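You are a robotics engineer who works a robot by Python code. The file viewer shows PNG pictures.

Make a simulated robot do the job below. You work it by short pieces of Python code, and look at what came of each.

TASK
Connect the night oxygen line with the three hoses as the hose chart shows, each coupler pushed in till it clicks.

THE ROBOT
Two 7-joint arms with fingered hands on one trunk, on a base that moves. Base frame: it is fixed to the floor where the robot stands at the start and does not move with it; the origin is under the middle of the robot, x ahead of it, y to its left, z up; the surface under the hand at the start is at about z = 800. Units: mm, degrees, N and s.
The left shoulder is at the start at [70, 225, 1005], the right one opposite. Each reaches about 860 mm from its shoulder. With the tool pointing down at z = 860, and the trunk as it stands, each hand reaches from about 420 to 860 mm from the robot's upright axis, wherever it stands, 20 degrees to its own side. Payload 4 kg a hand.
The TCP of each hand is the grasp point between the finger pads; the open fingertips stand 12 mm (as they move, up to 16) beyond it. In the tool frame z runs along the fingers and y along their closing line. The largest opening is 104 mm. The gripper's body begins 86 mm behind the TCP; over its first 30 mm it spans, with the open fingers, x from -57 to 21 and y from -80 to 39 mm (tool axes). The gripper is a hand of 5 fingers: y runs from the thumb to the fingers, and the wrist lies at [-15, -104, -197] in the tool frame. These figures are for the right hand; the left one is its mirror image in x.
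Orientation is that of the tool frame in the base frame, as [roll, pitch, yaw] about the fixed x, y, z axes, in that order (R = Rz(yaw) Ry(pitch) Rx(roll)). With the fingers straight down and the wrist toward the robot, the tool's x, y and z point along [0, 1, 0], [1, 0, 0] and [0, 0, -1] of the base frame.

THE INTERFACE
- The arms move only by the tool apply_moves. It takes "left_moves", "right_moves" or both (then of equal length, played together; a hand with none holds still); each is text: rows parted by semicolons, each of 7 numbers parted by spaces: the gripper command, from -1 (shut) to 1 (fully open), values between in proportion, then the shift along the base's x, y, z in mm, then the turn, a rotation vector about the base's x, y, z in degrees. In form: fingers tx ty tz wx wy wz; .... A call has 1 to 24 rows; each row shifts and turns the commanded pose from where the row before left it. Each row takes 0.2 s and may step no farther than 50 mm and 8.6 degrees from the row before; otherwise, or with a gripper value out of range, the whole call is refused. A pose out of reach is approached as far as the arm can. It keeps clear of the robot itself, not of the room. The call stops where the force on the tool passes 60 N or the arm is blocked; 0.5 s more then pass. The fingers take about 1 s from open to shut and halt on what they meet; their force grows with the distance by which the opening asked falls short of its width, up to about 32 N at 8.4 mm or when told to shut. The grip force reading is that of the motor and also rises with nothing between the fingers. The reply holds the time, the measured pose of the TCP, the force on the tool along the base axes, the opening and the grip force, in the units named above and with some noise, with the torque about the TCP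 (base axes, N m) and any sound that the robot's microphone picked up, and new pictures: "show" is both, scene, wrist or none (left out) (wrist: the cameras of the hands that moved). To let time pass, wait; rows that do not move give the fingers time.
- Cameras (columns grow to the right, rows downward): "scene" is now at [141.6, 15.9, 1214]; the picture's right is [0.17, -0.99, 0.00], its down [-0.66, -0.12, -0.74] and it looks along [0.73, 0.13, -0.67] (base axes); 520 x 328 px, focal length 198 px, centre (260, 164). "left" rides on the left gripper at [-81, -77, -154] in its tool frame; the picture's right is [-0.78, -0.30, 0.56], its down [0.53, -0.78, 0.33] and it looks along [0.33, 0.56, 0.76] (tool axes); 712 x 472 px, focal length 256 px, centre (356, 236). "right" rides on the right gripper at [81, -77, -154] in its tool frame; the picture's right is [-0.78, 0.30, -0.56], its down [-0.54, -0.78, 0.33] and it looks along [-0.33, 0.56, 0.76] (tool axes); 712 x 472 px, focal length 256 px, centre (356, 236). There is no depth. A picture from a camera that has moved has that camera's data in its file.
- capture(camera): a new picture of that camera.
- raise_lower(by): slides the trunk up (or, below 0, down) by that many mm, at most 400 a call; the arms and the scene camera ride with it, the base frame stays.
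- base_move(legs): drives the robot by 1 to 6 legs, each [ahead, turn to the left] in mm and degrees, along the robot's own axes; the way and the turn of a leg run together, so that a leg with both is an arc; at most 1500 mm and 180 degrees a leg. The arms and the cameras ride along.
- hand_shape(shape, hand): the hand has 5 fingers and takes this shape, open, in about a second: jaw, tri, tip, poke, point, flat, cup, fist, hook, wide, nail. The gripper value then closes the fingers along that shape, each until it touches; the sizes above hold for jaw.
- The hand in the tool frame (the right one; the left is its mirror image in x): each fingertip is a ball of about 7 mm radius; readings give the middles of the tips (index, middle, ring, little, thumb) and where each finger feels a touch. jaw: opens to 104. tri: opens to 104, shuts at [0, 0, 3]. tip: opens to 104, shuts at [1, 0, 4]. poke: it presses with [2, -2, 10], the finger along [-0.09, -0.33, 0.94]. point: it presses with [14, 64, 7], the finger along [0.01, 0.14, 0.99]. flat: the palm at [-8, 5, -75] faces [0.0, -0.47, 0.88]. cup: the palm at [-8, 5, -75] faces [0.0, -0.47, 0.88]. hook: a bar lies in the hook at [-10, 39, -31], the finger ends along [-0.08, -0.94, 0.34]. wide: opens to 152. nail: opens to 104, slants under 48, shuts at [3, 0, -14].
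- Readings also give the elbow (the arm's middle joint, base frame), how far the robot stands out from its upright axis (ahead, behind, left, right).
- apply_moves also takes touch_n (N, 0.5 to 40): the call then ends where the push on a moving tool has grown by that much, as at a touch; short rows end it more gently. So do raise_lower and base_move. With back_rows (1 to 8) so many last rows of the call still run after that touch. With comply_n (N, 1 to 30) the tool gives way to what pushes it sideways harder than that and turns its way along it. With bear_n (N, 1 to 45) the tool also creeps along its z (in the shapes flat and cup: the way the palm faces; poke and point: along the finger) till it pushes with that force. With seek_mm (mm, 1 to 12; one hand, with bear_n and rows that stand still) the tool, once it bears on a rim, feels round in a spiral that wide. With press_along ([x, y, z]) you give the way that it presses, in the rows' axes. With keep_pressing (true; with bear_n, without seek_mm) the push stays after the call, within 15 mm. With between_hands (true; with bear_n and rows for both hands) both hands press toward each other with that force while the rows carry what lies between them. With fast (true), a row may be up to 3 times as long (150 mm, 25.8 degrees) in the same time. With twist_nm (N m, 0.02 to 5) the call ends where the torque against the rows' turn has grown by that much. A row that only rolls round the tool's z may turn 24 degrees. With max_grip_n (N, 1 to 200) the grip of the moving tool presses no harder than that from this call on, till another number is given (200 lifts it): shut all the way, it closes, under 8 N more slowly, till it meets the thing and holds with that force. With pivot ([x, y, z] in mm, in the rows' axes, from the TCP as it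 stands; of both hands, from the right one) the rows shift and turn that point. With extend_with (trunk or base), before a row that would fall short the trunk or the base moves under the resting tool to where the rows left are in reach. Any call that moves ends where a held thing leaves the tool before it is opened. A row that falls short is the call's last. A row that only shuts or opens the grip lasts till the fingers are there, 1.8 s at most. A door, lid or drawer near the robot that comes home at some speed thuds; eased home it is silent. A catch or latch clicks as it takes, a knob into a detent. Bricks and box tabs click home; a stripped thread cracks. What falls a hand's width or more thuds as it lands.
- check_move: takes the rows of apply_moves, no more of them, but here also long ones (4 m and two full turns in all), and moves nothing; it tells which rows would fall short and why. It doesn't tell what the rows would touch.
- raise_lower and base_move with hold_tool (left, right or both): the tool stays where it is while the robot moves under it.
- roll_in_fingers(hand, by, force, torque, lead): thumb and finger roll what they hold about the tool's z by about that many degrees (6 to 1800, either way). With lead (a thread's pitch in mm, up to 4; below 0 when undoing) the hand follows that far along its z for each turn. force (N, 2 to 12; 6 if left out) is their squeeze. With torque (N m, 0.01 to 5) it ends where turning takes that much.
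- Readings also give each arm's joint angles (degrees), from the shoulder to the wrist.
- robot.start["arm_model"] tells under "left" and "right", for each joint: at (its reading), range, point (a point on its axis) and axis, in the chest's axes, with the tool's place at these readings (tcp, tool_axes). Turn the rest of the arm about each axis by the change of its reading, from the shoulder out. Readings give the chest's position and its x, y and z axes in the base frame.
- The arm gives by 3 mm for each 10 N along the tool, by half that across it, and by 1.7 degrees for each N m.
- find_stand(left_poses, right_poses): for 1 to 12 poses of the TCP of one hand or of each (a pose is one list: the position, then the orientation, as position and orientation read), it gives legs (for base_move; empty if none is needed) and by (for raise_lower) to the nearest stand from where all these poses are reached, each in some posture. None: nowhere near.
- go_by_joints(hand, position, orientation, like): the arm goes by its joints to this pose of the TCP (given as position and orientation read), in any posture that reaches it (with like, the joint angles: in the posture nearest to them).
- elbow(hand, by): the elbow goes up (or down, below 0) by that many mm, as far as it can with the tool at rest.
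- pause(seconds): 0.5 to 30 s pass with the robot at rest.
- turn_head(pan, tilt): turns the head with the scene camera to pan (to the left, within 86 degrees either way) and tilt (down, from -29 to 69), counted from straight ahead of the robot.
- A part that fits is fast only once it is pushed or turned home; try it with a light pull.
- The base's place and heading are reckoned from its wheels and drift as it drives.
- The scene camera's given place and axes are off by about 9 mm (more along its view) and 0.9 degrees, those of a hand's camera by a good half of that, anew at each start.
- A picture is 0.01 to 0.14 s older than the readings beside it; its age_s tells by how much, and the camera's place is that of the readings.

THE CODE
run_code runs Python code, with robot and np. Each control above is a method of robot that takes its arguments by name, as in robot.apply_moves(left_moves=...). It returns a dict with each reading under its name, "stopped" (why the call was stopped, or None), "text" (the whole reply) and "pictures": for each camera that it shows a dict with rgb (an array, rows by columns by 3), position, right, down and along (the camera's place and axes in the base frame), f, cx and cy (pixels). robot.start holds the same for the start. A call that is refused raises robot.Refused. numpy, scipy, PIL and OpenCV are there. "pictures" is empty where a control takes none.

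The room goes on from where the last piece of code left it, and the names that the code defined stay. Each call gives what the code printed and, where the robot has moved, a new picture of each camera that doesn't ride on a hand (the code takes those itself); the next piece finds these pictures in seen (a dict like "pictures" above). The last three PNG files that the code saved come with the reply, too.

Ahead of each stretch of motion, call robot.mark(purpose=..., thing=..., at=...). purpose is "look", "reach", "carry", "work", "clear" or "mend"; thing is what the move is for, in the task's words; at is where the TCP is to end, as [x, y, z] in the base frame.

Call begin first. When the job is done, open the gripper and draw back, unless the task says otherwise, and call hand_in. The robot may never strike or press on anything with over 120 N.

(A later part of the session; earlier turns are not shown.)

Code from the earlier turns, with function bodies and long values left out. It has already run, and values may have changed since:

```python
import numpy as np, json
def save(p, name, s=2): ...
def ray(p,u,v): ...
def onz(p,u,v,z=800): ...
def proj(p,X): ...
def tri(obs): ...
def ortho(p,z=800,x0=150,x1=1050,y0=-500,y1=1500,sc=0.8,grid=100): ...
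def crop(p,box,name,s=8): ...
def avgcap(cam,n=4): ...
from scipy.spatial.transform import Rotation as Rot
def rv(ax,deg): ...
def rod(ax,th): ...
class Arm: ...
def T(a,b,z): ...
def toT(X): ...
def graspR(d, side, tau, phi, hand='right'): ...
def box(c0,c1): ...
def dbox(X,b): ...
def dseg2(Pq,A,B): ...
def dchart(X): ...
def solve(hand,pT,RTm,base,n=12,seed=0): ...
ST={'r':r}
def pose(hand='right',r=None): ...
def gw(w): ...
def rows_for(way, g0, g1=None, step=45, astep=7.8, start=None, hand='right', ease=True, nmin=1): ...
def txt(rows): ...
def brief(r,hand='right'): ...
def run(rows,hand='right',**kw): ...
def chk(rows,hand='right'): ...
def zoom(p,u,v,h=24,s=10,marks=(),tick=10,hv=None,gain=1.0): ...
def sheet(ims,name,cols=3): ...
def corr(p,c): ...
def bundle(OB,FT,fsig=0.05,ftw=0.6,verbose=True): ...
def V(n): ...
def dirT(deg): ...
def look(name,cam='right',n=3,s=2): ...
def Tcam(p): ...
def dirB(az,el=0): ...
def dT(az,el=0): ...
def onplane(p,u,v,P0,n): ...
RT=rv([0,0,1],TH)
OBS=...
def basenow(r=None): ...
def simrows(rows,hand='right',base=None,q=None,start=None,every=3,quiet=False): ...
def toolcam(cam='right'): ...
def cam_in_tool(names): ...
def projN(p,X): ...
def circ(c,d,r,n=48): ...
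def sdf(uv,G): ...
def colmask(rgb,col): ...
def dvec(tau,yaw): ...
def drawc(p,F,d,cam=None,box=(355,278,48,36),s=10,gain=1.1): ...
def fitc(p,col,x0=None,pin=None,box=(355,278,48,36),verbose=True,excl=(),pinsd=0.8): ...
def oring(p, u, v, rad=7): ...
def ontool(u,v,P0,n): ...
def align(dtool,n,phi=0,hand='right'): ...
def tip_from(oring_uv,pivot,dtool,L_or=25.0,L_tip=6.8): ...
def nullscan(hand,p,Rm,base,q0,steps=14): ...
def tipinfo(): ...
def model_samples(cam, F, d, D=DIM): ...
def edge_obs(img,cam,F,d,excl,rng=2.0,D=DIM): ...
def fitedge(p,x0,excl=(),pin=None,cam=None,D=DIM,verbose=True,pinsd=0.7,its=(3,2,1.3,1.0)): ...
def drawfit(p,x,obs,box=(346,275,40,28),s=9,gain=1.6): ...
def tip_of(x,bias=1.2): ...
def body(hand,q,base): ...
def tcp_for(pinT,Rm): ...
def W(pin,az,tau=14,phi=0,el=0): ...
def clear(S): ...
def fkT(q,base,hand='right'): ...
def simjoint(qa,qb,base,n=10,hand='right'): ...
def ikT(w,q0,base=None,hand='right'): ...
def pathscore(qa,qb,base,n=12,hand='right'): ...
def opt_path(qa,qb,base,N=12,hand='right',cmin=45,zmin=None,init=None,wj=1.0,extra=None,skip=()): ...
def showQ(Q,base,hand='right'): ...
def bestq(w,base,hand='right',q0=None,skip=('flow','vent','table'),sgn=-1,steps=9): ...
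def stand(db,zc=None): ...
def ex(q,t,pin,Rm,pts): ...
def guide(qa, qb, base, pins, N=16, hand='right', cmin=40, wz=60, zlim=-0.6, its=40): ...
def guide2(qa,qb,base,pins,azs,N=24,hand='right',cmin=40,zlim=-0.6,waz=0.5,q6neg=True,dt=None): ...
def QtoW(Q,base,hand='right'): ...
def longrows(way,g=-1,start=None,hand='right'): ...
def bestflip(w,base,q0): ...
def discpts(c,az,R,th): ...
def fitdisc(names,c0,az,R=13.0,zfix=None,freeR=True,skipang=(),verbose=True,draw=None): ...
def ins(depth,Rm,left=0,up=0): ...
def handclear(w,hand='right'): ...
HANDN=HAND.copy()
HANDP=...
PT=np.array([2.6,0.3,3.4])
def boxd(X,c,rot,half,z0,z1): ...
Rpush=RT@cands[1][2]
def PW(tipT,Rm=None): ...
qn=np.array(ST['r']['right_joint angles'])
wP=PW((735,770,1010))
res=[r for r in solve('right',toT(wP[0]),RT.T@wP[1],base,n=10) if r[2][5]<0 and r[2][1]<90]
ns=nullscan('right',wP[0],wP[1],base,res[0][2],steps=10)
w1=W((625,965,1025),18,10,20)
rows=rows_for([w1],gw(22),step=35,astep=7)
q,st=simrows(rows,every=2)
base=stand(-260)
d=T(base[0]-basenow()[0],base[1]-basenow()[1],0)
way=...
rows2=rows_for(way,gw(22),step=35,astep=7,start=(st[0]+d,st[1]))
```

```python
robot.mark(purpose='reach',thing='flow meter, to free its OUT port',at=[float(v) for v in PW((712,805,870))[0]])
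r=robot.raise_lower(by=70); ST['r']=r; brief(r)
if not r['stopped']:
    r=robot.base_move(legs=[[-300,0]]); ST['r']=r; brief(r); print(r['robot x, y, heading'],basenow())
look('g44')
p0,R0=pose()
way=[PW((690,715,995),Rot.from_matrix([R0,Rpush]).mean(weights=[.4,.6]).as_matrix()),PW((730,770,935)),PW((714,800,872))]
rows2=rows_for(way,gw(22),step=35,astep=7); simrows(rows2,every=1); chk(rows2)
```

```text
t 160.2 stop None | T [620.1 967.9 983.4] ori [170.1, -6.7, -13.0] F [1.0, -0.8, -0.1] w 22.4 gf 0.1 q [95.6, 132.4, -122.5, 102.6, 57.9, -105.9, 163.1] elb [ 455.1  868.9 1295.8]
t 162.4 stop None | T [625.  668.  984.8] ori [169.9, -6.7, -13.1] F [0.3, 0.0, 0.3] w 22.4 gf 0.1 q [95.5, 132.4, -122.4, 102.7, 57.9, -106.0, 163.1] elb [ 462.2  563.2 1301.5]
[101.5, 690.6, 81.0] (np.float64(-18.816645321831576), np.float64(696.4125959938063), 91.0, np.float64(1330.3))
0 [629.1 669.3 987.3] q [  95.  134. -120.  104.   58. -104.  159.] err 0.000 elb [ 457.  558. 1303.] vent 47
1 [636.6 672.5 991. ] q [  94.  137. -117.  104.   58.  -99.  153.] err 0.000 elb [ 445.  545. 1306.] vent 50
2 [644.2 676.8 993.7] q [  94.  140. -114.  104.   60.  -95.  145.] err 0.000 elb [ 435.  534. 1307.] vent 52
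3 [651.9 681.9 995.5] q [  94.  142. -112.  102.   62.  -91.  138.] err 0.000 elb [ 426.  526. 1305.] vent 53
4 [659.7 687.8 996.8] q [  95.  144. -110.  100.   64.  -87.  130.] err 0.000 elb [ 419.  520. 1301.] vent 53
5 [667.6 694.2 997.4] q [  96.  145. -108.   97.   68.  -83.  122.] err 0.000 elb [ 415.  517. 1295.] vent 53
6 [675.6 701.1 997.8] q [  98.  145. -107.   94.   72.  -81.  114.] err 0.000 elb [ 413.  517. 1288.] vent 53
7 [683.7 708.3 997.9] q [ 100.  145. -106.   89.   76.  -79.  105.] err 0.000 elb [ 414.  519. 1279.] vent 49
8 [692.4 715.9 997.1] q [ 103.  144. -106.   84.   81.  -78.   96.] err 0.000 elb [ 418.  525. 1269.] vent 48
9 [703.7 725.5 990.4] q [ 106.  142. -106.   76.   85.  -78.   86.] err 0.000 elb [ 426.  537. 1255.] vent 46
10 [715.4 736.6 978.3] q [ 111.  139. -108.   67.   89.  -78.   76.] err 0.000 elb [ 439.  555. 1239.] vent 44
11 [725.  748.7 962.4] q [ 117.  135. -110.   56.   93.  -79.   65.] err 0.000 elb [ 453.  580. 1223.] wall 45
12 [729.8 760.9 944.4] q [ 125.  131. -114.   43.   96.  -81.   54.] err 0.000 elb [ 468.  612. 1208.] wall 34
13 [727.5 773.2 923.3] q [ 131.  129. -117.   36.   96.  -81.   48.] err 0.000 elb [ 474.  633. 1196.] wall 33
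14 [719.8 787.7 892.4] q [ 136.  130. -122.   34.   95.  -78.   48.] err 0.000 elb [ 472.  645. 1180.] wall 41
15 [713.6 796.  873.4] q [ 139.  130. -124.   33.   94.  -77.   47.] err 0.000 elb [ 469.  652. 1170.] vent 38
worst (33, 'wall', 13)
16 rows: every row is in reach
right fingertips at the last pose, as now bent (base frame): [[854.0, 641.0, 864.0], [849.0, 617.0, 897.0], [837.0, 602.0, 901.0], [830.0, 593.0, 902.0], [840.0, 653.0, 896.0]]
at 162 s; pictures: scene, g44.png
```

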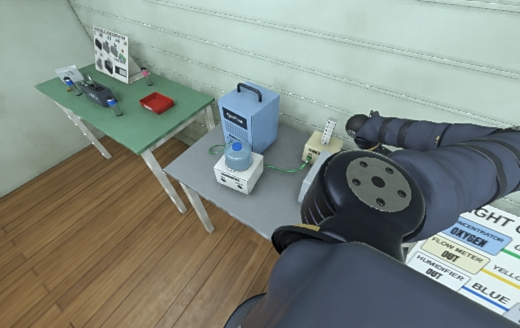

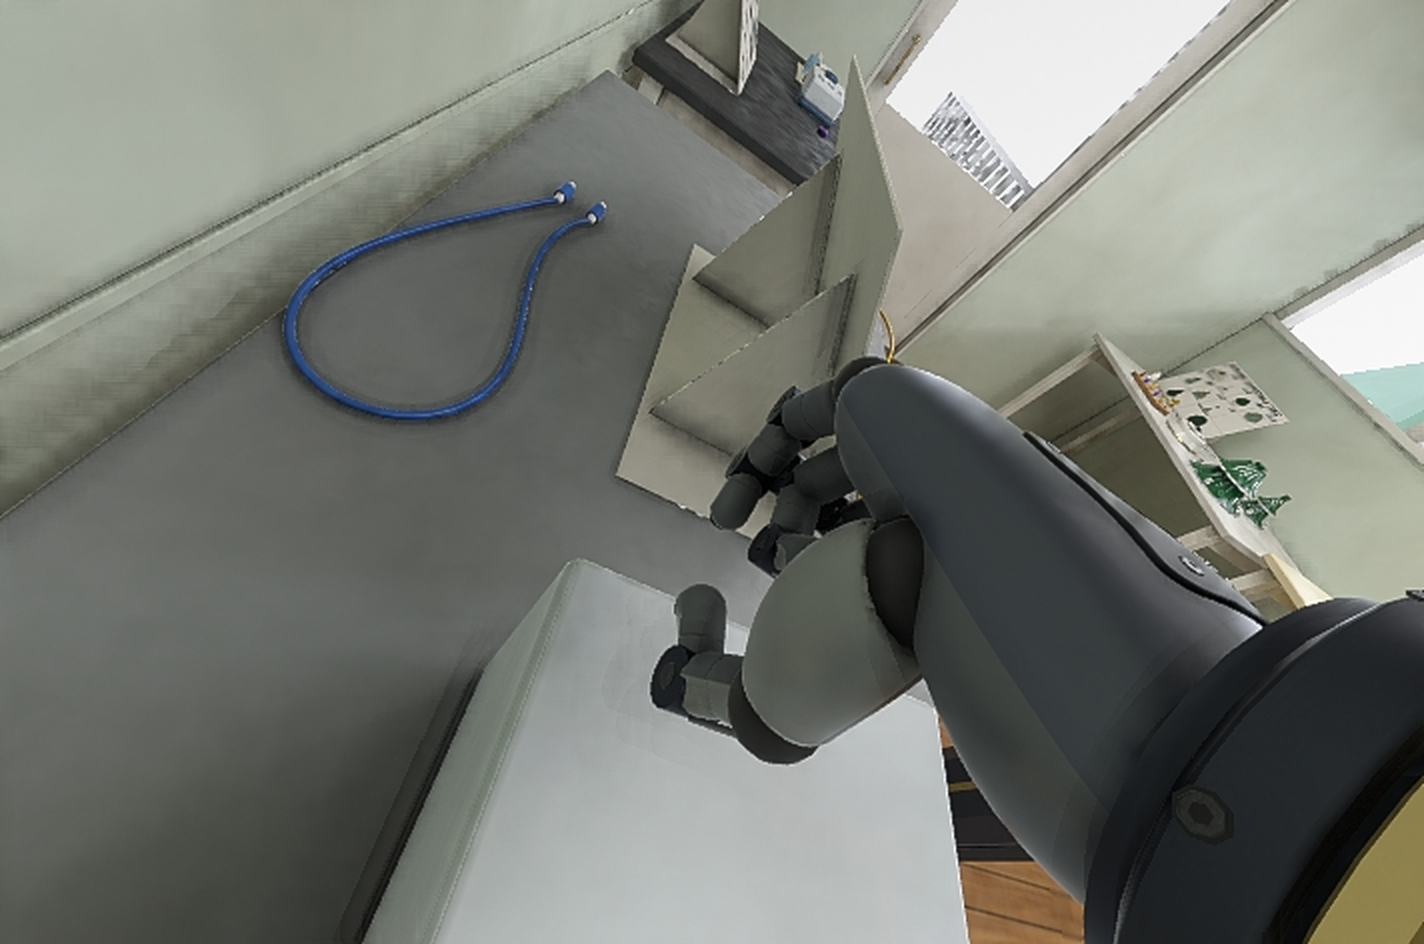

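```python
p=Tcam(V('g44'))
for nm,u,v,z in [('blue1',566,192,807),('blue2',597,212,807),('apex',400,415,803),('loop wall side',292,310,803),('loop chart side',515,350,803),('foot corner L',617,475,803),('foot corner R',694,244,803),('chart top L',901,230,1066),('chart top R',855,57,1066),('vent top BR',577,561,952),('vent top FR',935,705,952),('table back',150,412,800),('table corner',607,71,800)]:
    print(nm,np.round(onz(p,u/2,v/2,z),1))
r=robot.hand_shape(shape='poke',hand='right'); ST['r']=r; brief(r); print(r['right_fingertips'])
rows2=rows_for(way[:2],-1,step=35,astep=7)
r=run(rows2); print(r['right_fingertips'])
look('g45')
```

```text
blue1 [795.  159.2 807. ]
blue2 [756.  159.4 807. ]
apex [780.9 533.9 803. ]
loop wall side [873.4 492.3 803. ]
loop chart side [744.9 425.9 803. ]
foot corner L [629.2 499.6 803. ]
foot corner R [636.5  81.8 803. ]
chart top L [ 590.6  504.9 1066. ]
chart top R [ 594.8   98.  1066. ]
vent top BR [660.1 666.1 952. ]
vent top FR [473.2 664.3 952. ]
table back [877.5 597.4 800. ]
table corner [ 874.2 -280.5  800. ]
t 164.0 stop None | T [625.1 665.8 983.3] ori [170.0, -6.7, -13.1] F [0.7, 0.4, 0.5] w 0.0 gf 0.1 q [95.5, 132.4, -122.4, 102.7, 58.0, -106.0, 163.1] elb [ 462.2  563.2 1301.5]
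[[2.6, 5.5, 6.0], [-8.4, -3.3, -42.1], [-24.7, -7.1, -49.6], [-38.3, -9.0, -56.4], [10.3, 1.5, -39.3]]
t 167.4 stop None | T [729.7 765.1 936.3] ori [-118.8, -10.3, 30.2] F [0.0, 0.6, -0.8] w 0.0 gf 0.0 q [125.4, 128.2, -119.7, 37.2, 103.5, -79.7, 48.7] elb [ 475.5  623.1 1210.4]
   >> right joints allow a turn about the tool's z of: [20.0, -60.0]
[[2.3, 0.3, 3.2], [-9.6, -3.7, -47.1], [-24.3, -7.0, -55.7], [-36.9, -8.0, -62.3], [6.3, -2.8, -41.4]]
at 167 s; pictures: scene, g45.png
```

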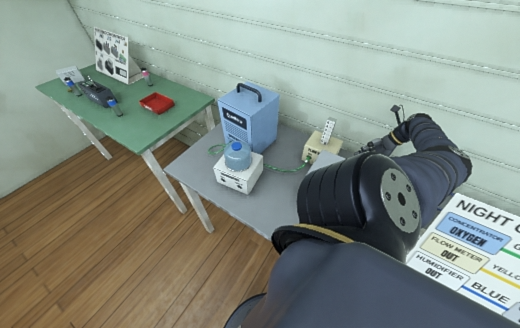

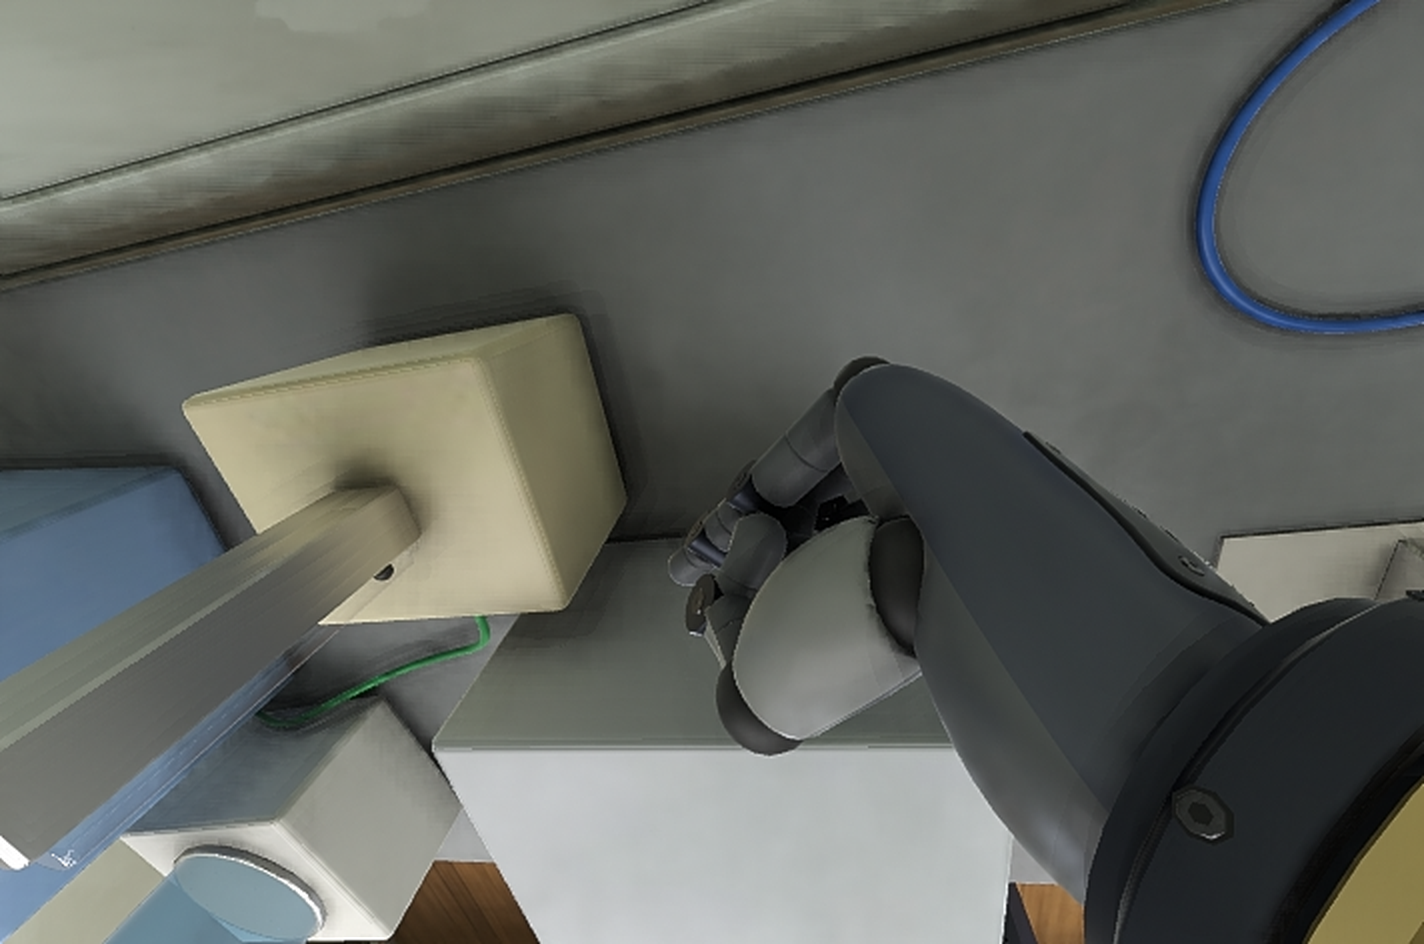

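```python
p=Tcam(V('g45')); print(p['position'])
for nm,u,v,z in [('bot BR',577,313,802),('bot FR',628,500,802),('top BR',479,358,902),('top FR',564,610,902),('top BL',181,405,902),('top front',330,623,902),('tube BR',399,487,902),('tube FR',420,536,902),('tube BL',350,488,902),('vent top BL',434,748,952),('vent top back',900,746,952),('vent bot back',660,539,802),('table back',500,170,800)]:
    print(nm,np.round(onz(p,u/2,v/2,z),1))
OBS['tube']=(np.array([728.,890,900]),np.array([772.,922,1045]))
for tp in [(714,800,872),(705,826,850)]:
    w=PW(tp); print(handclear(w))
```

```text
[ 828.3  723.8 1084. ]
bot BR [808.4 838.8 802. ]
bot FR [690.9 838.7 802. ]
top BR [805.7 841.  902. ]
top FR [685.5 843.7 902. ]
top BL [806.8 983.9 902. ]
top front [686.7 974.9 902. ]
tube BR [757.4 899.4 902. ]
tube FR [732.3 900.4 902. ]
tube BL [759.7 923.5 902. ]
vent top BL [656.8 891.8 952. ]
vent top back [655.2 702.  952. ]
vent bot back [659.9 824.2 802. ]
table back [882.2 859.5 800. ]
{}
{'vent': (29, 15), 'flow': (14, 8), 'table': (25, 13)}
at 167 s; pictures: none, as the robot has not moved
```

```python
FM0=dict(BR=np.array([808.4,838.8]),FR=np.array([688.5,839.5]),c=np.array([748.3,910.5]))
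way=[PW((716,797,875)),PW((704,820,848))]
r=run(rows_for(way,-1,step=25,astep=7))
if not r['stopped']:
    robot.mark(purpose='work',thing='nudge the flow meter so that its OUT port clears the ventilator',at=[float(v) for v in PW((692,884,848))[0]])
    r=run([np.r_[-1,dT(101)*3,0,0,0] for i in range(7)],touch_n=5)
print(toT(pose()[0]+pose()[1]@np.array(r['right_fingertips'][0])),r.get('right_touch'))
look('g46')
```

```text
t 169.1 stop None | T [702.5 816.5 849.3] ori [-118.5, -9.7, 30.2] F [0.4, 0.1, -0.9] w 0.0 gf 0.0 q [144.1, 130.8, -128.8, 32.8, 92.6, -74.0, 48.3] elb [ 462.2  663.5 1159.4]
   >> right joints allow a turn about the tool's z of: [10.0, -50.0]
t 170.8 stop stopped in row 6 (right hand): the force on the tool changed by as much as was asked; the commanded pose now lies on the row's line, as far along as the tool got | T [700.9 826.  848.9] ori [-118.7, -9.8, 30.3] F [0.8, -0.9, 0.3] w 0.0 gf 0.1 q [144.5, 131.2, -129.2, 35.1, 91.7, -73.4, 50.5] elb [ 466.1  662.7 1156. ]
   >> right joints allow a turn about the tool's z of: [10.0, -50.0] | stopped in row 6 (right hand): the force on the tool changed by as much as was asked; the commanded pose now lies on the row's line, as far along as the tool got
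[701.3 830.3 848.8] [[5.8, -0.2, 8.8], None, None, None, None]
at 171 s; pictures: scene, g46.png
```

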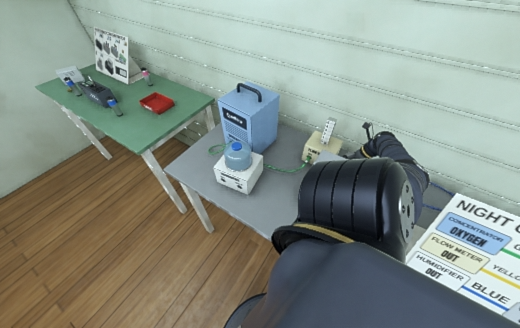

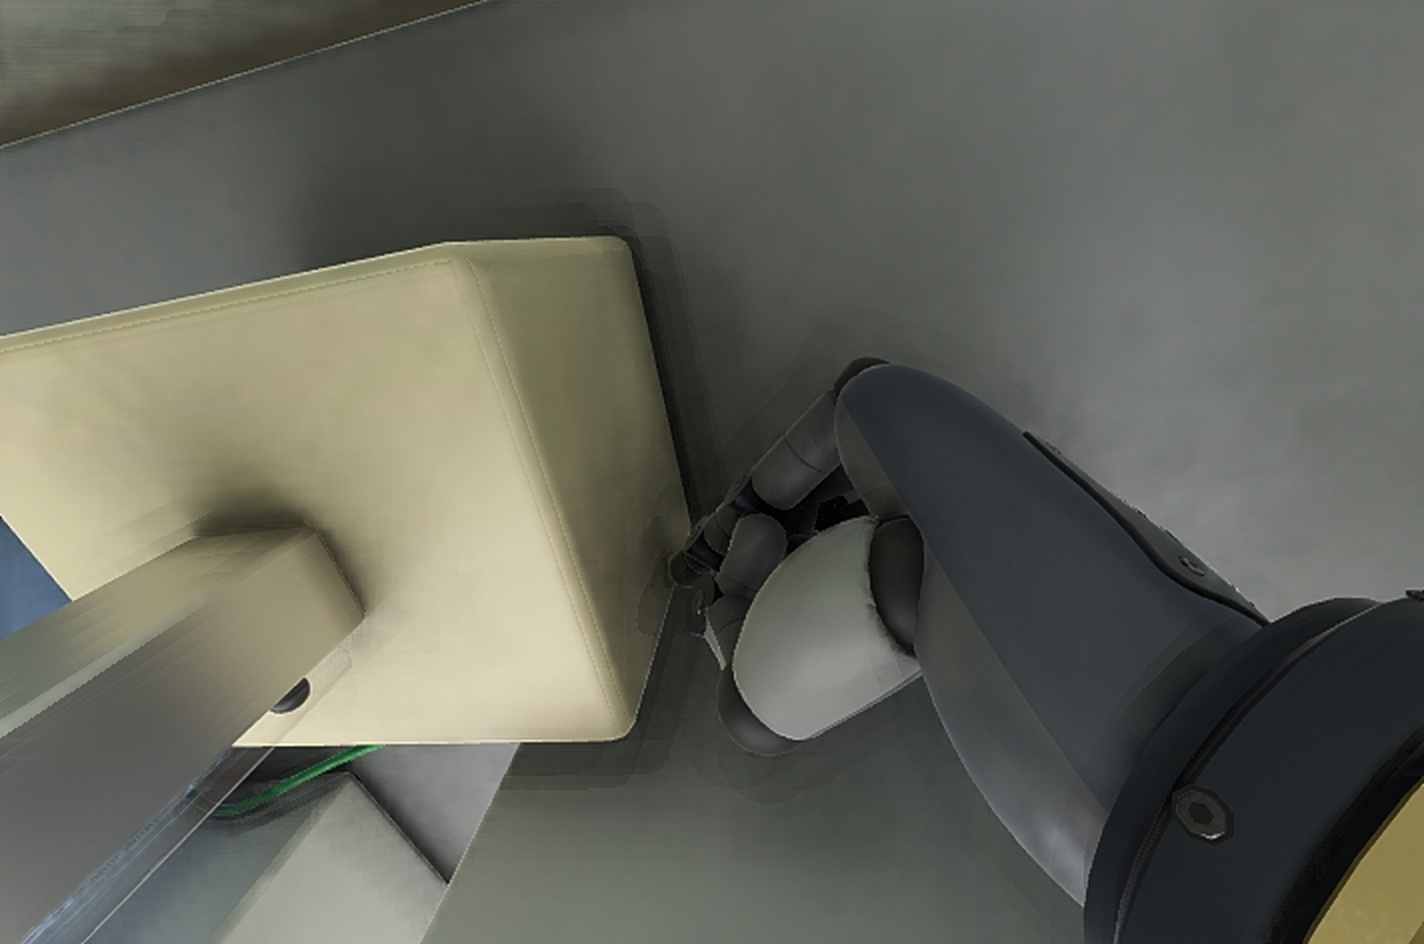

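```python
p=Tcam(V('g46'))
for nm,u,v,z in [('bot BR',624,237,802),('bot side',689,520,802),('top BR',463,255,902),('top FR',628,740,902),('tube BR',315,529,902),('tube FR',365,615,902)]:
    print(nm,np.round(onz(p,u/2,v/2,z),1))
tip0=toT(pose()[0]+pose()[1]@np.array(ST['r']['right_fingertips'][0]))
r=run([np.r_[-1,dT(101)*2.5,0,0,0] for i in range(10)],touch_n=36)
print(tip0,toT(pose()[0]+pose()[1]@np.array(r['right_fingertips'][0])),r.get('right_touch'),toT(r['right_force']))
look('g47')
```

```text
bot BR [810.4 839.7 802. ]
bot side [695. 839. 802.]
top BR [808.8 841.6 902. ]
top FR [684.1 842.4 902. ]
tube BR [758.3 902.  902. ]
tube FR [732.3 901.7 902. ]
t 173.4 stop None | T [695.7 843.3 848.5] ori [-118.9, -9.4, 30.7] F [-4.7, -13.8, 0.7] w 0.0 gf 0.2 q [144.9, 131.9, -130.2, 39.1, 90.3, -72.8, 54.3] elb [ 459.1  663.3 1150.5]
   >> right joints allow a turn about the tool's z of: [20.0, -60.0]
[701.3 830.3 848.8] [695.4 846.8 845.6] [[5.2, 5.2, 11.3], None, None, None, None] [ -2.2 -14.4   0.7]
at 174 s; pictures: scene, g47.png
```

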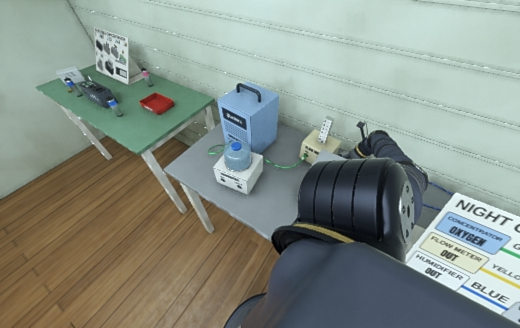

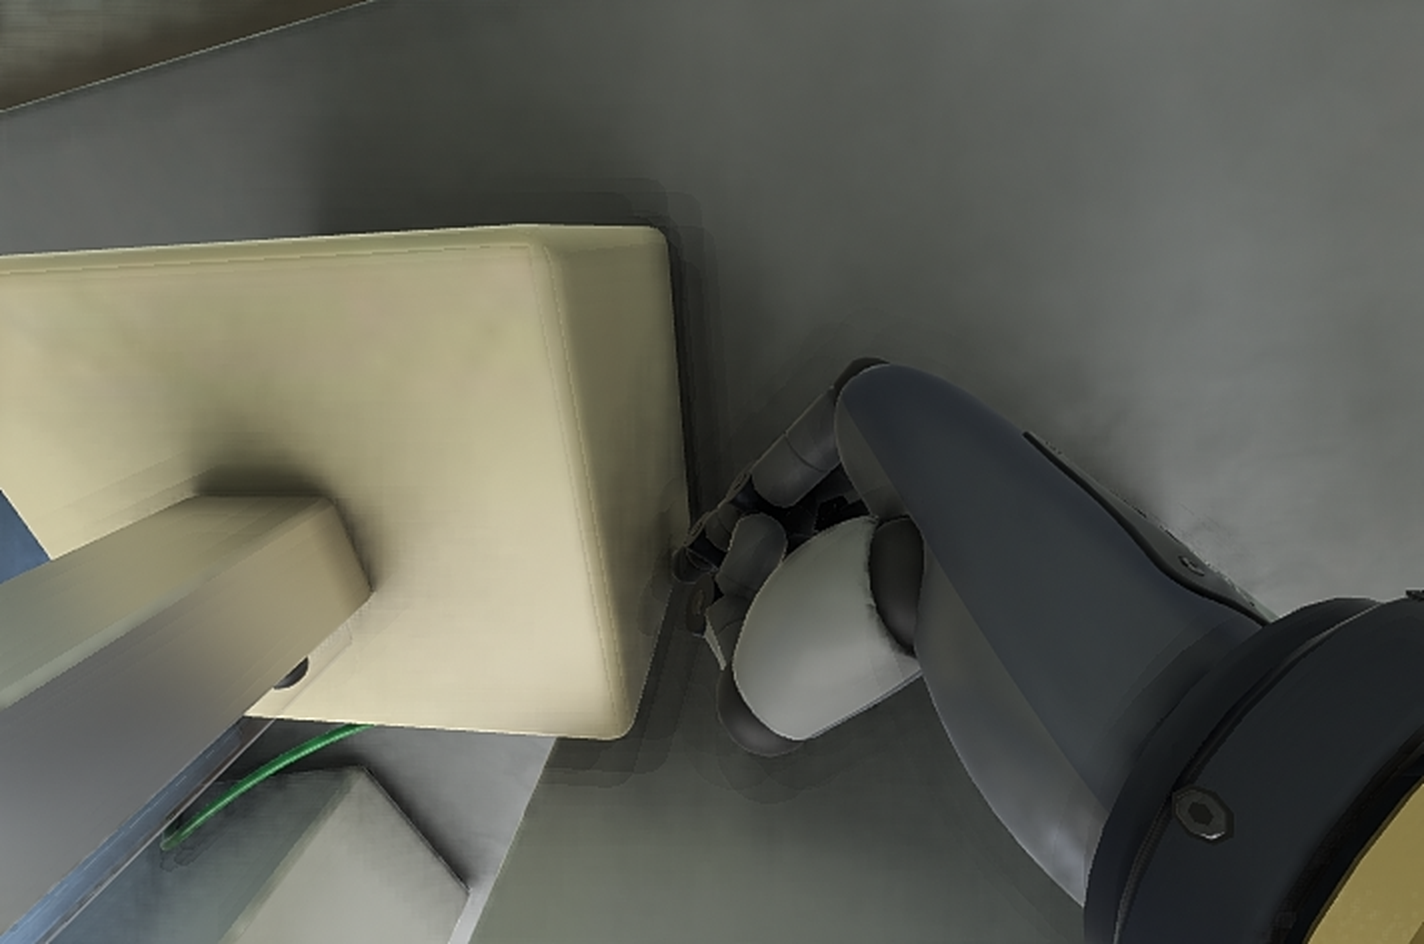

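```python
def fmtrack(nme,pts):
    p=Tcam(V(nme)); P={k:onz(p,u/2,v/2,z)[:2] for k,(u,v,z) in pts.items()}
    ref={'bot BR':(810.4,839.7),'top BR':(808.8,841.6),'top FR':(684.1,842.4),'tube BR':(758.3,902.0),'tube FR':(732.3,901.7)}
    ks=[k for k in P if k in ref]; A_=np.array([ref[k] for k in ks]); B_=np.array([P[k] for k in ks])
    a0,b0=A_.mean(0),B_.mean(0); H=(A_-a0).T@(B_-b0); th=np.arctan2(H[0,1]-H[1,0],H[0,0]+H[1,1]); R2=np.array([[np.cos(th),-np.sin(th)],[np.sin(th),np.cos(th)]])
    f=lambda X:R2@(np.array(X,float)-a0)+b0
    c=f(FM0['c']); print({k:np.round(v,1) for k,v in P.items()})
    print('rot %.1f'%np.degrees(th),'centre',np.round(c,1),'shift',np.round(c-FM0['c'],1),'%.1f'%np.linalg.norm(c-FM0['c']),'OUT',np.round(f((688.3,877)),1),'FR',np.round(f((688.3,839)),1),'res',np.round([np.linalg.norm(f(ref[k])-P[k]) for k in ks],1))
    return np.degrees(th),c,f
fmtrack('g47',{'bot BR':(661,227,802),'top BR':(545,238,902),'top FR':(626,738,902),'tube BR':(331,498,902),'tube FR':(373,593,902)})
p=Tcam(V('g47')); print(onz(p,689/2,515/2,802),onz(p,668/2,260/2,802))
```

```text
{'bot BR': array([803. , 842.7]), 'top BR': array([800.9, 842.9]), 'top FR': array([678.8, 858.9]), 'tube BR': array([758.4, 908.6]), 'tube FR': array([732.1, 911. ])}
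rot -6.5 centre [749.3 918.7] shift [1.  8.2] 8.3 OUT [685.9 892.2] FR [681.6 854.4] res [1.3 1.  1.2 0.6 0.8]
[690.1 854.6 802. ] [792.3 842.5 802. ]
at 174 s; pictures: none, as the robot has not moved
```

```python
def simpush(c,th,pc,dirdeg,L,cc):
    c=np.array(c,float); pc=np.array(pc,float); v=np.array([np.cos(np.radians(dirdeg)),np.sin(np.radians(dirdeg))])*0.25
    for i in range(int(L/0.25)):
        rx,ry=pc-c; den=cc*cc+rx*rx+ry*ry
        vx=((cc*cc+rx*rx)*v[0]+rx*ry*v[1])/den; vy=(rx*ry*v[0]+(cc*cc+ry*ry)*v[1])/den
        th+=np.degrees((rx*vy-ry*vx)/cc/cc); c+=[vx,vy]; pc+=v
    return c,th,pc
for cc in (55,65,75,90):
    c,th,pc=simpush(FM0['c'],0,(701.3,838.5),np.degrees(np.arctan2(16,-6.5)),17.3,cc); print(cc,c-FM0['c'],th)
for cc in (65,75):
  for d in (85,90,95,100):
    for L in (38,44):
        c,th,pc=simpush((749.3,918.7),-6.5,(696,854),d,L,cc); R2=rv([0,0,1],th)[:2,:2]
        print(cc,d,L,'shift',np.round(c-FM0['c']),round(np.linalg.norm(c-FM0['c'])),'rot %.1f'%th,'OUT',np.round(c+R2@[-60,-33.5]))
```

```text
55 [1.9 9.8] -6.960468525315149
65 [ 1.  10.5] -6.2185132163768655
75 [ 0.2 11.1] -5.530373078553133
90 [-0.8 12. ] -4.6250774997816935
65 85 38 shift [15. 36.] 39 rot -16.8 OUT [696. 931.]
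65 85 44 shift [17. 39.] 43 rot -18.6 OUT [698. 937.]
65 90 38 shift [13. 34.] 37 rot -17.9 OUT [694. 931.]
65 90 44 shift [15. 38.] 41 rot -20.0 OUT [695. 938.]
65 95 38 shift [10. 33.] 35 rot -19.0 OUT [691. 931.]
65 95 44 shift [12. 36.] 38 rot -21.2 OUT [692. 937.]
65 100 38 shift [ 8. 32.] 32 rot -19.9 OUT [688. 931.]
65 100 44 shift [ 9. 35.] 36 rot -22.2 OUT [689. 937.]
75 85 38 shift [14. 37.] 39 rot -15.5 OUT [695. 931.]
75 85 44 shift [16. 41.] 44 rot -17.1 OUT [697. 937.]
75 90 38 shift [11. 36.] 38 rot -16.6 OUT [693. 931.]
75 90 44 shift [13. 40.] 42 rot -18.3 OUT [694. 937.]
75 95 38 shift [ 9. 35.] 36 rot -17.5 OUT [690. 931.]
75 95 44 shift [10. 39.] 40 rot -19.4 OUT [691. 937.]
75 100 38 shift [ 7. 33.] 34 rot -18.3 OUT [687. 931.]
75 100 44 shift [ 7. 37.] 38 rot -20.3 OUT [688. 937.]
at 174 s; pictures: none, as the robot has not moved
```

```python
r=run([np.r_[-1,dT(92)*3.8,0,0,0] for i in range(10)],touch_n=20)
print(toT(pose()[0]+pose()[1]@np.array(r['right_fingertips'][0])),r.get('right_touch'),toT(r['right_force']))
look('g48')
```

```text
t 176.2 stop None | T [692.3 883.4 847.4] ori [-118.8, -9.4, 30.9] F [-7.9, -10.7, 0.4] w 0.0 gf 0.1 q [148.9, 131.1, -133.4, 40.9, 88.2, -71.8, 58.6] elb [ 464.1  676.2 1146.2]
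   >> right joints allow a turn about the tool's z of: [20.0, -70.0]
[691.6 886.8 847.3] [[5.7, 1.8, 9.5], None, None, None, None] [ -5.9 -11.9   0.4]
at 176 s; pictures: scene, g48.png
```

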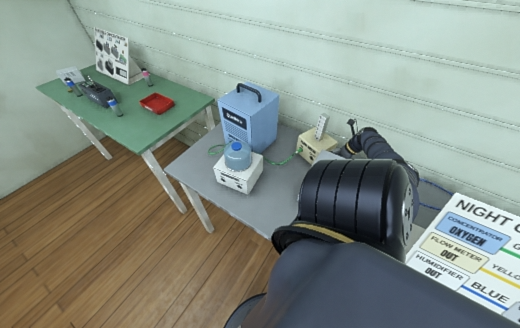

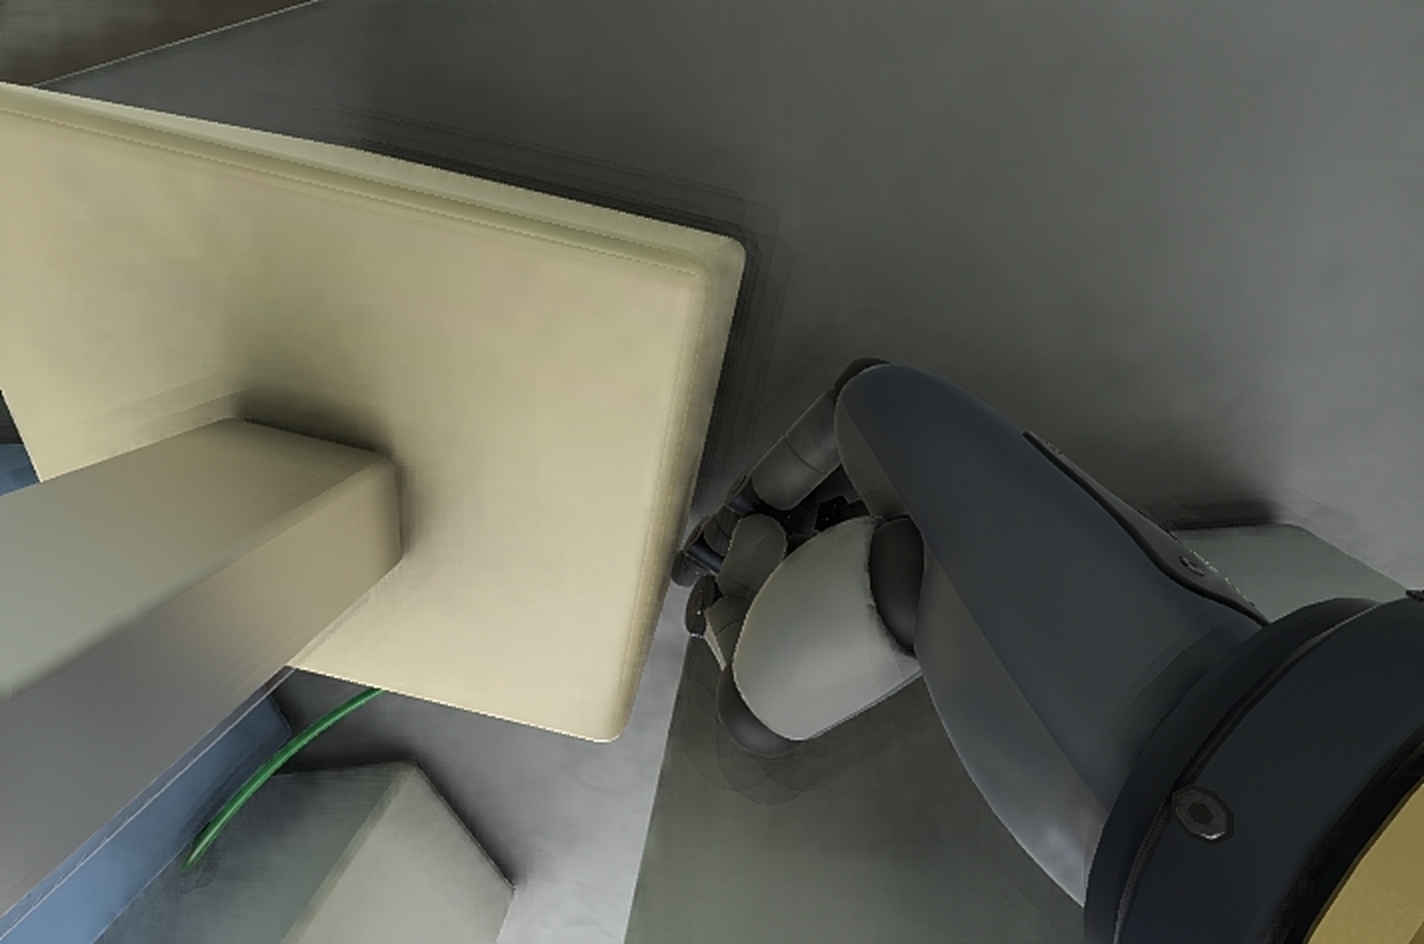

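```python
th,c,f=fmtrack('g48',{'bot BR':(743,240,802),'top BR':(715,265,902),'top FR':(618,740,902),'tube BR':(393,455,902),'tube FR':(403,557,902)})
p=Tcam(V('g48'))
a1,a2=onz(p,742/2,280/2,802),onz(p,700/2,470/2,802); print(a1,a2,np.degrees(np.arctan2(*(a1-a2)[1::-1])))
a1,a2=onz(p,700/2,229/2,802),onz(p,400/2,159/2,802); print(a1,a2,np.degrees(np.arctan2(*(a2-a1)[1::-1]))-90)
print('vent corner',onz(p,690/2,640/2,802),onz(p,632/2,900/2,802))
```

```text
{'bot BR': array([792.4, 854.8]), 'top BR': array([790.3, 854.2]), 'top FR': array([673.8, 900.8]), 'tube BR': array([763.9, 929.1]), 'tube FR': array([738.3, 938.6])}
rot -20.3 centre [757.5 941.4] shift [ 9.2 30.9] 32.2 OUT [689.6 930.7] FR [676.5 895.1] res [1.8 1.5 1.1 0.8 1.1]
[779.7 856.9 802. ] [708.1 884.8 802. ] -21.30571597273673
[798.2 868.9 802. ] [836.8 968.  802. ] -21.28802919771421
vent corner [615.9 906.3 802. ] [375.3 994.1 802. ]
at 176 s; pictures: none, as the robot has not moved
```

```python
r=run([np.r_[-1,dT(76)*2.9,0,0,0] for i in range(3)],touch_n=20)
print(toT(pose()[0]+pose()[1]@np.array(r['right_fingertips'][0])),r.get('right_touch'),toT(r['right_force']))
look('g49')
```

```text
t 177.3 stop None | T [693.6 891.8 849.4] ori [-118.6, -9.3, 30.8] F [-11.0, -12.8, 4.1] w 0.0 gf 0.0 q [150.5, 130.3, -134.5, 40.0, 87.8, -71.8, 58.9] elb [ 465.9  683.2 1147.4]
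   >> right joints allow a turn about the tool's z of: [20.0, -70.0]
[693.8 894.7 847.9] [[5.1, 4.2, 9.2], None, None, None, None] [ -8.6 -14.5   4.1]
at 177 s; pictures: scene, g49.png
```

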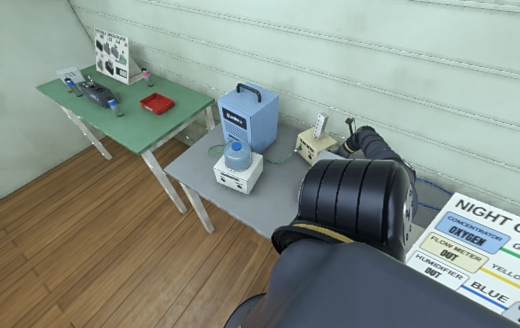

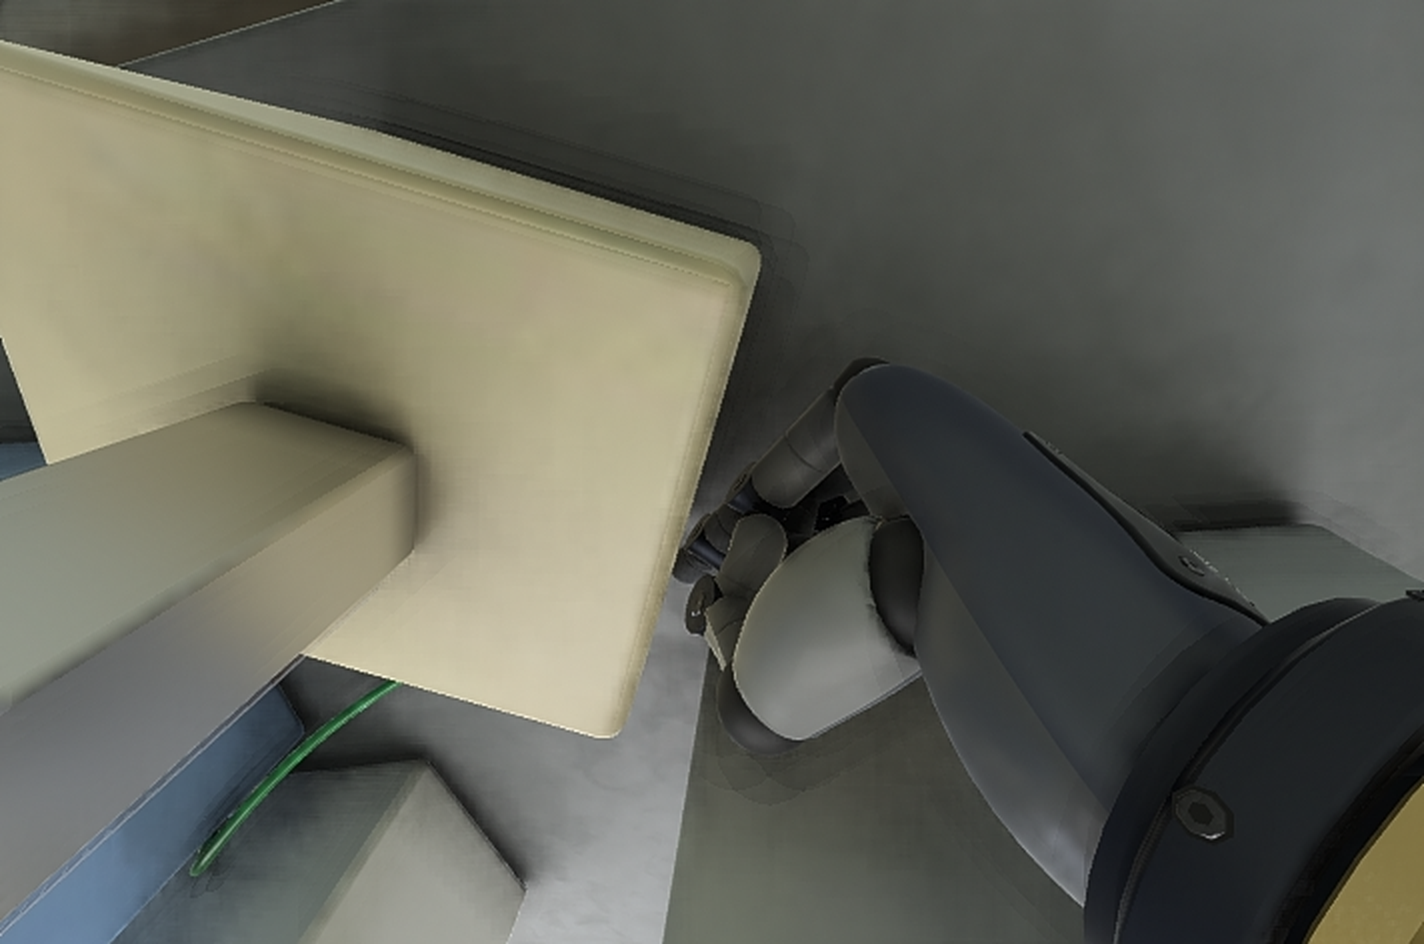

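```python
th,c,f=fmtrack('g49',{'bot BR':(759,248,802),'top BR':(748,272,902),'top FR':(616,737,902),'tube BR':(414,448,902),'tube FR':(414,551,902)})
p=Tcam(V('g49')); a1,a2=onz(p,720/2,233/2,802),onz(p,420/2,144/2,802); print(np.degrees(np.arctan2(*(a2-a1)[1::-1]))-90)
HAND=HANDN.copy()
FMc=c+[3,-4]; FMth=-23.0
_clear0=clear
def clear(S):
    out=_clear0(S); X=S[:,:3]
    out['flow']=(boxd(X,FMc,FMth,(60,72),800,902)-S[:,3]).min(); out['tube']=(boxd(X,FMc+[-5,3],FMth,(20,16),900,1045)-S[:,3]).min()
    return out
outT=np.r_[FMc+rv([0,0,1],FMth)[:2,:2]@[-60,-34],842.2]; print(outT); nO=dirB(FMth)
bcur=basenow()
for db in (200,300,400,500):
  for zc in (1200,1260,1330):
    base=stand(db,zc); s=''
    for w in [W(outT-nO*130+[0,10,50],FMth,10,-8),W(outT-nO*52,FMth,10,-18),W(outT-nO*14,FMth,10,-18)]:
        b=bestq(w,base,q0=np.array([-35,30,50,60,0,-90,145.]),steps=6); b2=bestflip(w,base,np.array([140,142,-138,60,10,-100,160.]))
        s+='  | none' if b is None else '  | m%.0f c%d %s f%s'%(b[1],b[5],np.round(b[2]).astype(int),'-' if b2 is None else round(b2[1]))
    print(db,zc,s)
print(b[4] if b else None)
```

```text
{'bot BR': array([790.9, 859. ]), 'top BR': array([790.3, 858.1]), 'top FR': array([675.2, 911.2]), 'tube BR': array([766.5, 933.9]), 'tube FR': array([740.9, 945.6])}
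rot -23.2 centre [760.8 947.1] shift [12.5 36.6] 38.6 OUT [692.5 939.9] FR [677.5 904.9] res [1.7 2.1 1.5 1.4 1.7]
-24.43072045900186
[695.3 935.2 842.2]
200 1200   | m-22 c-15 [ -46   52   49  100   58 -137  186] f-18  | m-8 c1 [ -47   62   34   74   58 -123  172] f-4  | m-3 c16 [ -48   66   32   65   59 -118  166] f-3
200 1260   | m-14 c-15 [ -43   51   39   94   56 -128  186] f-14  | m-1 c1 [ -35   61   19   65   56 -116  171] f-8  | m4 c16 [ -31   64   13   54   57 -111  164] f-5
200 1330   | m-6 c-15 [   8   13   69   85  -47 -121  120] f-8  | m8 c1 [  12   29   74   48  -53 -107  128] f-1  | m13 c16 [  -8   59   -8   34   52 -101  159] f-6
300 1200   | m-12 c-15 [ -68   43   61  106   60 -127  179] f-10  | m-2 c1 [ -68   54   47   80   58 -115  167] f2  | m1 c16 [ -63   55   47   70   52 -114  158] f9
300 1260   | m-8 c-15 [ -64   44   50  101   57 -118  180] f-8  | m4 c1 [ -57   56   32   71   57 -108  168] f2  | m11 c16 [ -55   60   28   60   59 -103  161] f4
300 1330   | m-2 c-15 [  -2   11   78   91  -41 -117  114] f-3  | m7 c1 [ -40   55   14   56   55 -100  165] f4  | m14 c16 [-33  58   7  42  56 -95 158] f10
400 1200   | m-7 c-15 [ -72   29   67  107   48 -122  162] f-1  | m-1 c1 [ -64   39   57   79   37 -116  150] f6  | m2 c16 [ -64   43   57   68   38 -110  145] f14
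400 1260   | m-2 c-15 [ -68   29   58  101   44 -115  164] f0  | m6 c1 [ -56   40   49   70   34 -109  151] f9  | m11 c16 [ -55   45   47   58   36 -103  146] f11
400 1330   | m5 c-15 [ -11   10   88   92  -35 -110  108] f-2  | m11 c1 [ -35   33   55   55    6 -104  139] f7  | m19 c16 [-31  40  54  40   7 -96 136] f10
500 1200   | m-4 c-15 [ -65   16   77  102   29 -119  138] f3  | m5 c1 [ -57   28   71   73   15 -110  129] f7  | m10 c16 [ -52   33   76   60    7 -105  122] f11
500 1260   | m1 c-15 [ -56   14   74   96   18 -114  135] f0  | m13 c1 [ -51   29   66   63   12 -102  132] f8  | m17 c16 [-49  36  65  49  13 -95 129] f11
500 1330   | m11 c-15 [ -25    9   92   86  -22 -104  109] f0  | m7 c1 [-59  48  19  46  59 -79 152] f5  | m20 c-6 [-42  48  26  22  43 -77 137] f5
{'vent': 7, 'conc': -6, 'flow': 3, 'tube': 39}
at 177 s; pictures: none, as the robot has not moved
```

```python
HAND=HANDP.copy()
p0,R0=pose()
Rmid=Rot.from_matrix([R0,graspR(dT(75),1,12,10)]).mean(weights=[.55,.45]).as_matrix()
way=[(p0+T(2,-20,6),R0),(p0+T(6,-32,70),R0),PW((672,850,1015),Rmid)]
rows=rows_for(way,-1,step=35,astep=7); simrows(rows,every=1); chk(rows)
robot.mark(purpose='clear',thing='flow meter',at=[float(v) for v in way[-1][0]])
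r=run(rows)
look('g50')
HAND=HANDN.copy()
```

```text
0 [695.4 872.8 854.5] q [ 147.  131. -132.   40.   89.  -73.   57.] err 0.000 elb [ 464.  672. 1151.] flow 15
1 [697.9 863.9 882.6] q [ 141.  131. -127.   46.   90.  -75.   61.] err 0.000 elb [ 464.  652. 1163.] flow 23
2 [699.6 859.7 920.1] q [ 135.  131. -122.   53.   92.  -77.   65.] err 0.000 elb [ 464.  632. 1179.] vent 25
3 [697.3 855.8 949.8] q [ 126.  133. -117.   65.   89.  -76.   70.] err 0.000 elb [ 459.  606. 1198.] vent 27
4 [690.2 851.6 977.9] q [ 119.  135. -113.   76.   85.  -75.   75.] err 0.000 elb [ 453.  583. 1216.] vent 34
5 [ 679.1  847.9 1003.9] q [ 114.  137. -109.   86.   81.  -74.   79.] err 0.000 elb [ 445.  564. 1233.] vent 51
6 [ 671.7  846.3 1017.1] q [ 111.  138. -107.   91.   78.  -75.   81.] err 0.000 elb [ 441.  555. 1241.] vent 62
worst (15, 'flow', 0)
7 rows: every row is in reach
right fingertips at the last pose, as now bent (base frame): [[814.0, 725.0, 1016.0], [819.0, 690.0, 1053.0], [808.0, 677.0, 1057.0], [801.0, 665.0, 1060.0], [827.0, 705.0, 1053.0]]
t 179.2 stop None | T [ 674.6  853.3 1017.5] ori [-141.6, -14.8, 44.7] F [-0.9, -0.8, 0.3] w 0.0 gf 0.0 q [112.6, 137.9, -106.7, 91.5, 76.8, -74.9, 81.7] elb [ 442.7  558.7 1236. ]
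   >> right joints allow a turn about the tool's z of: [90.0, -140.0]
at 179 s; pictures: scene, g50.png
```

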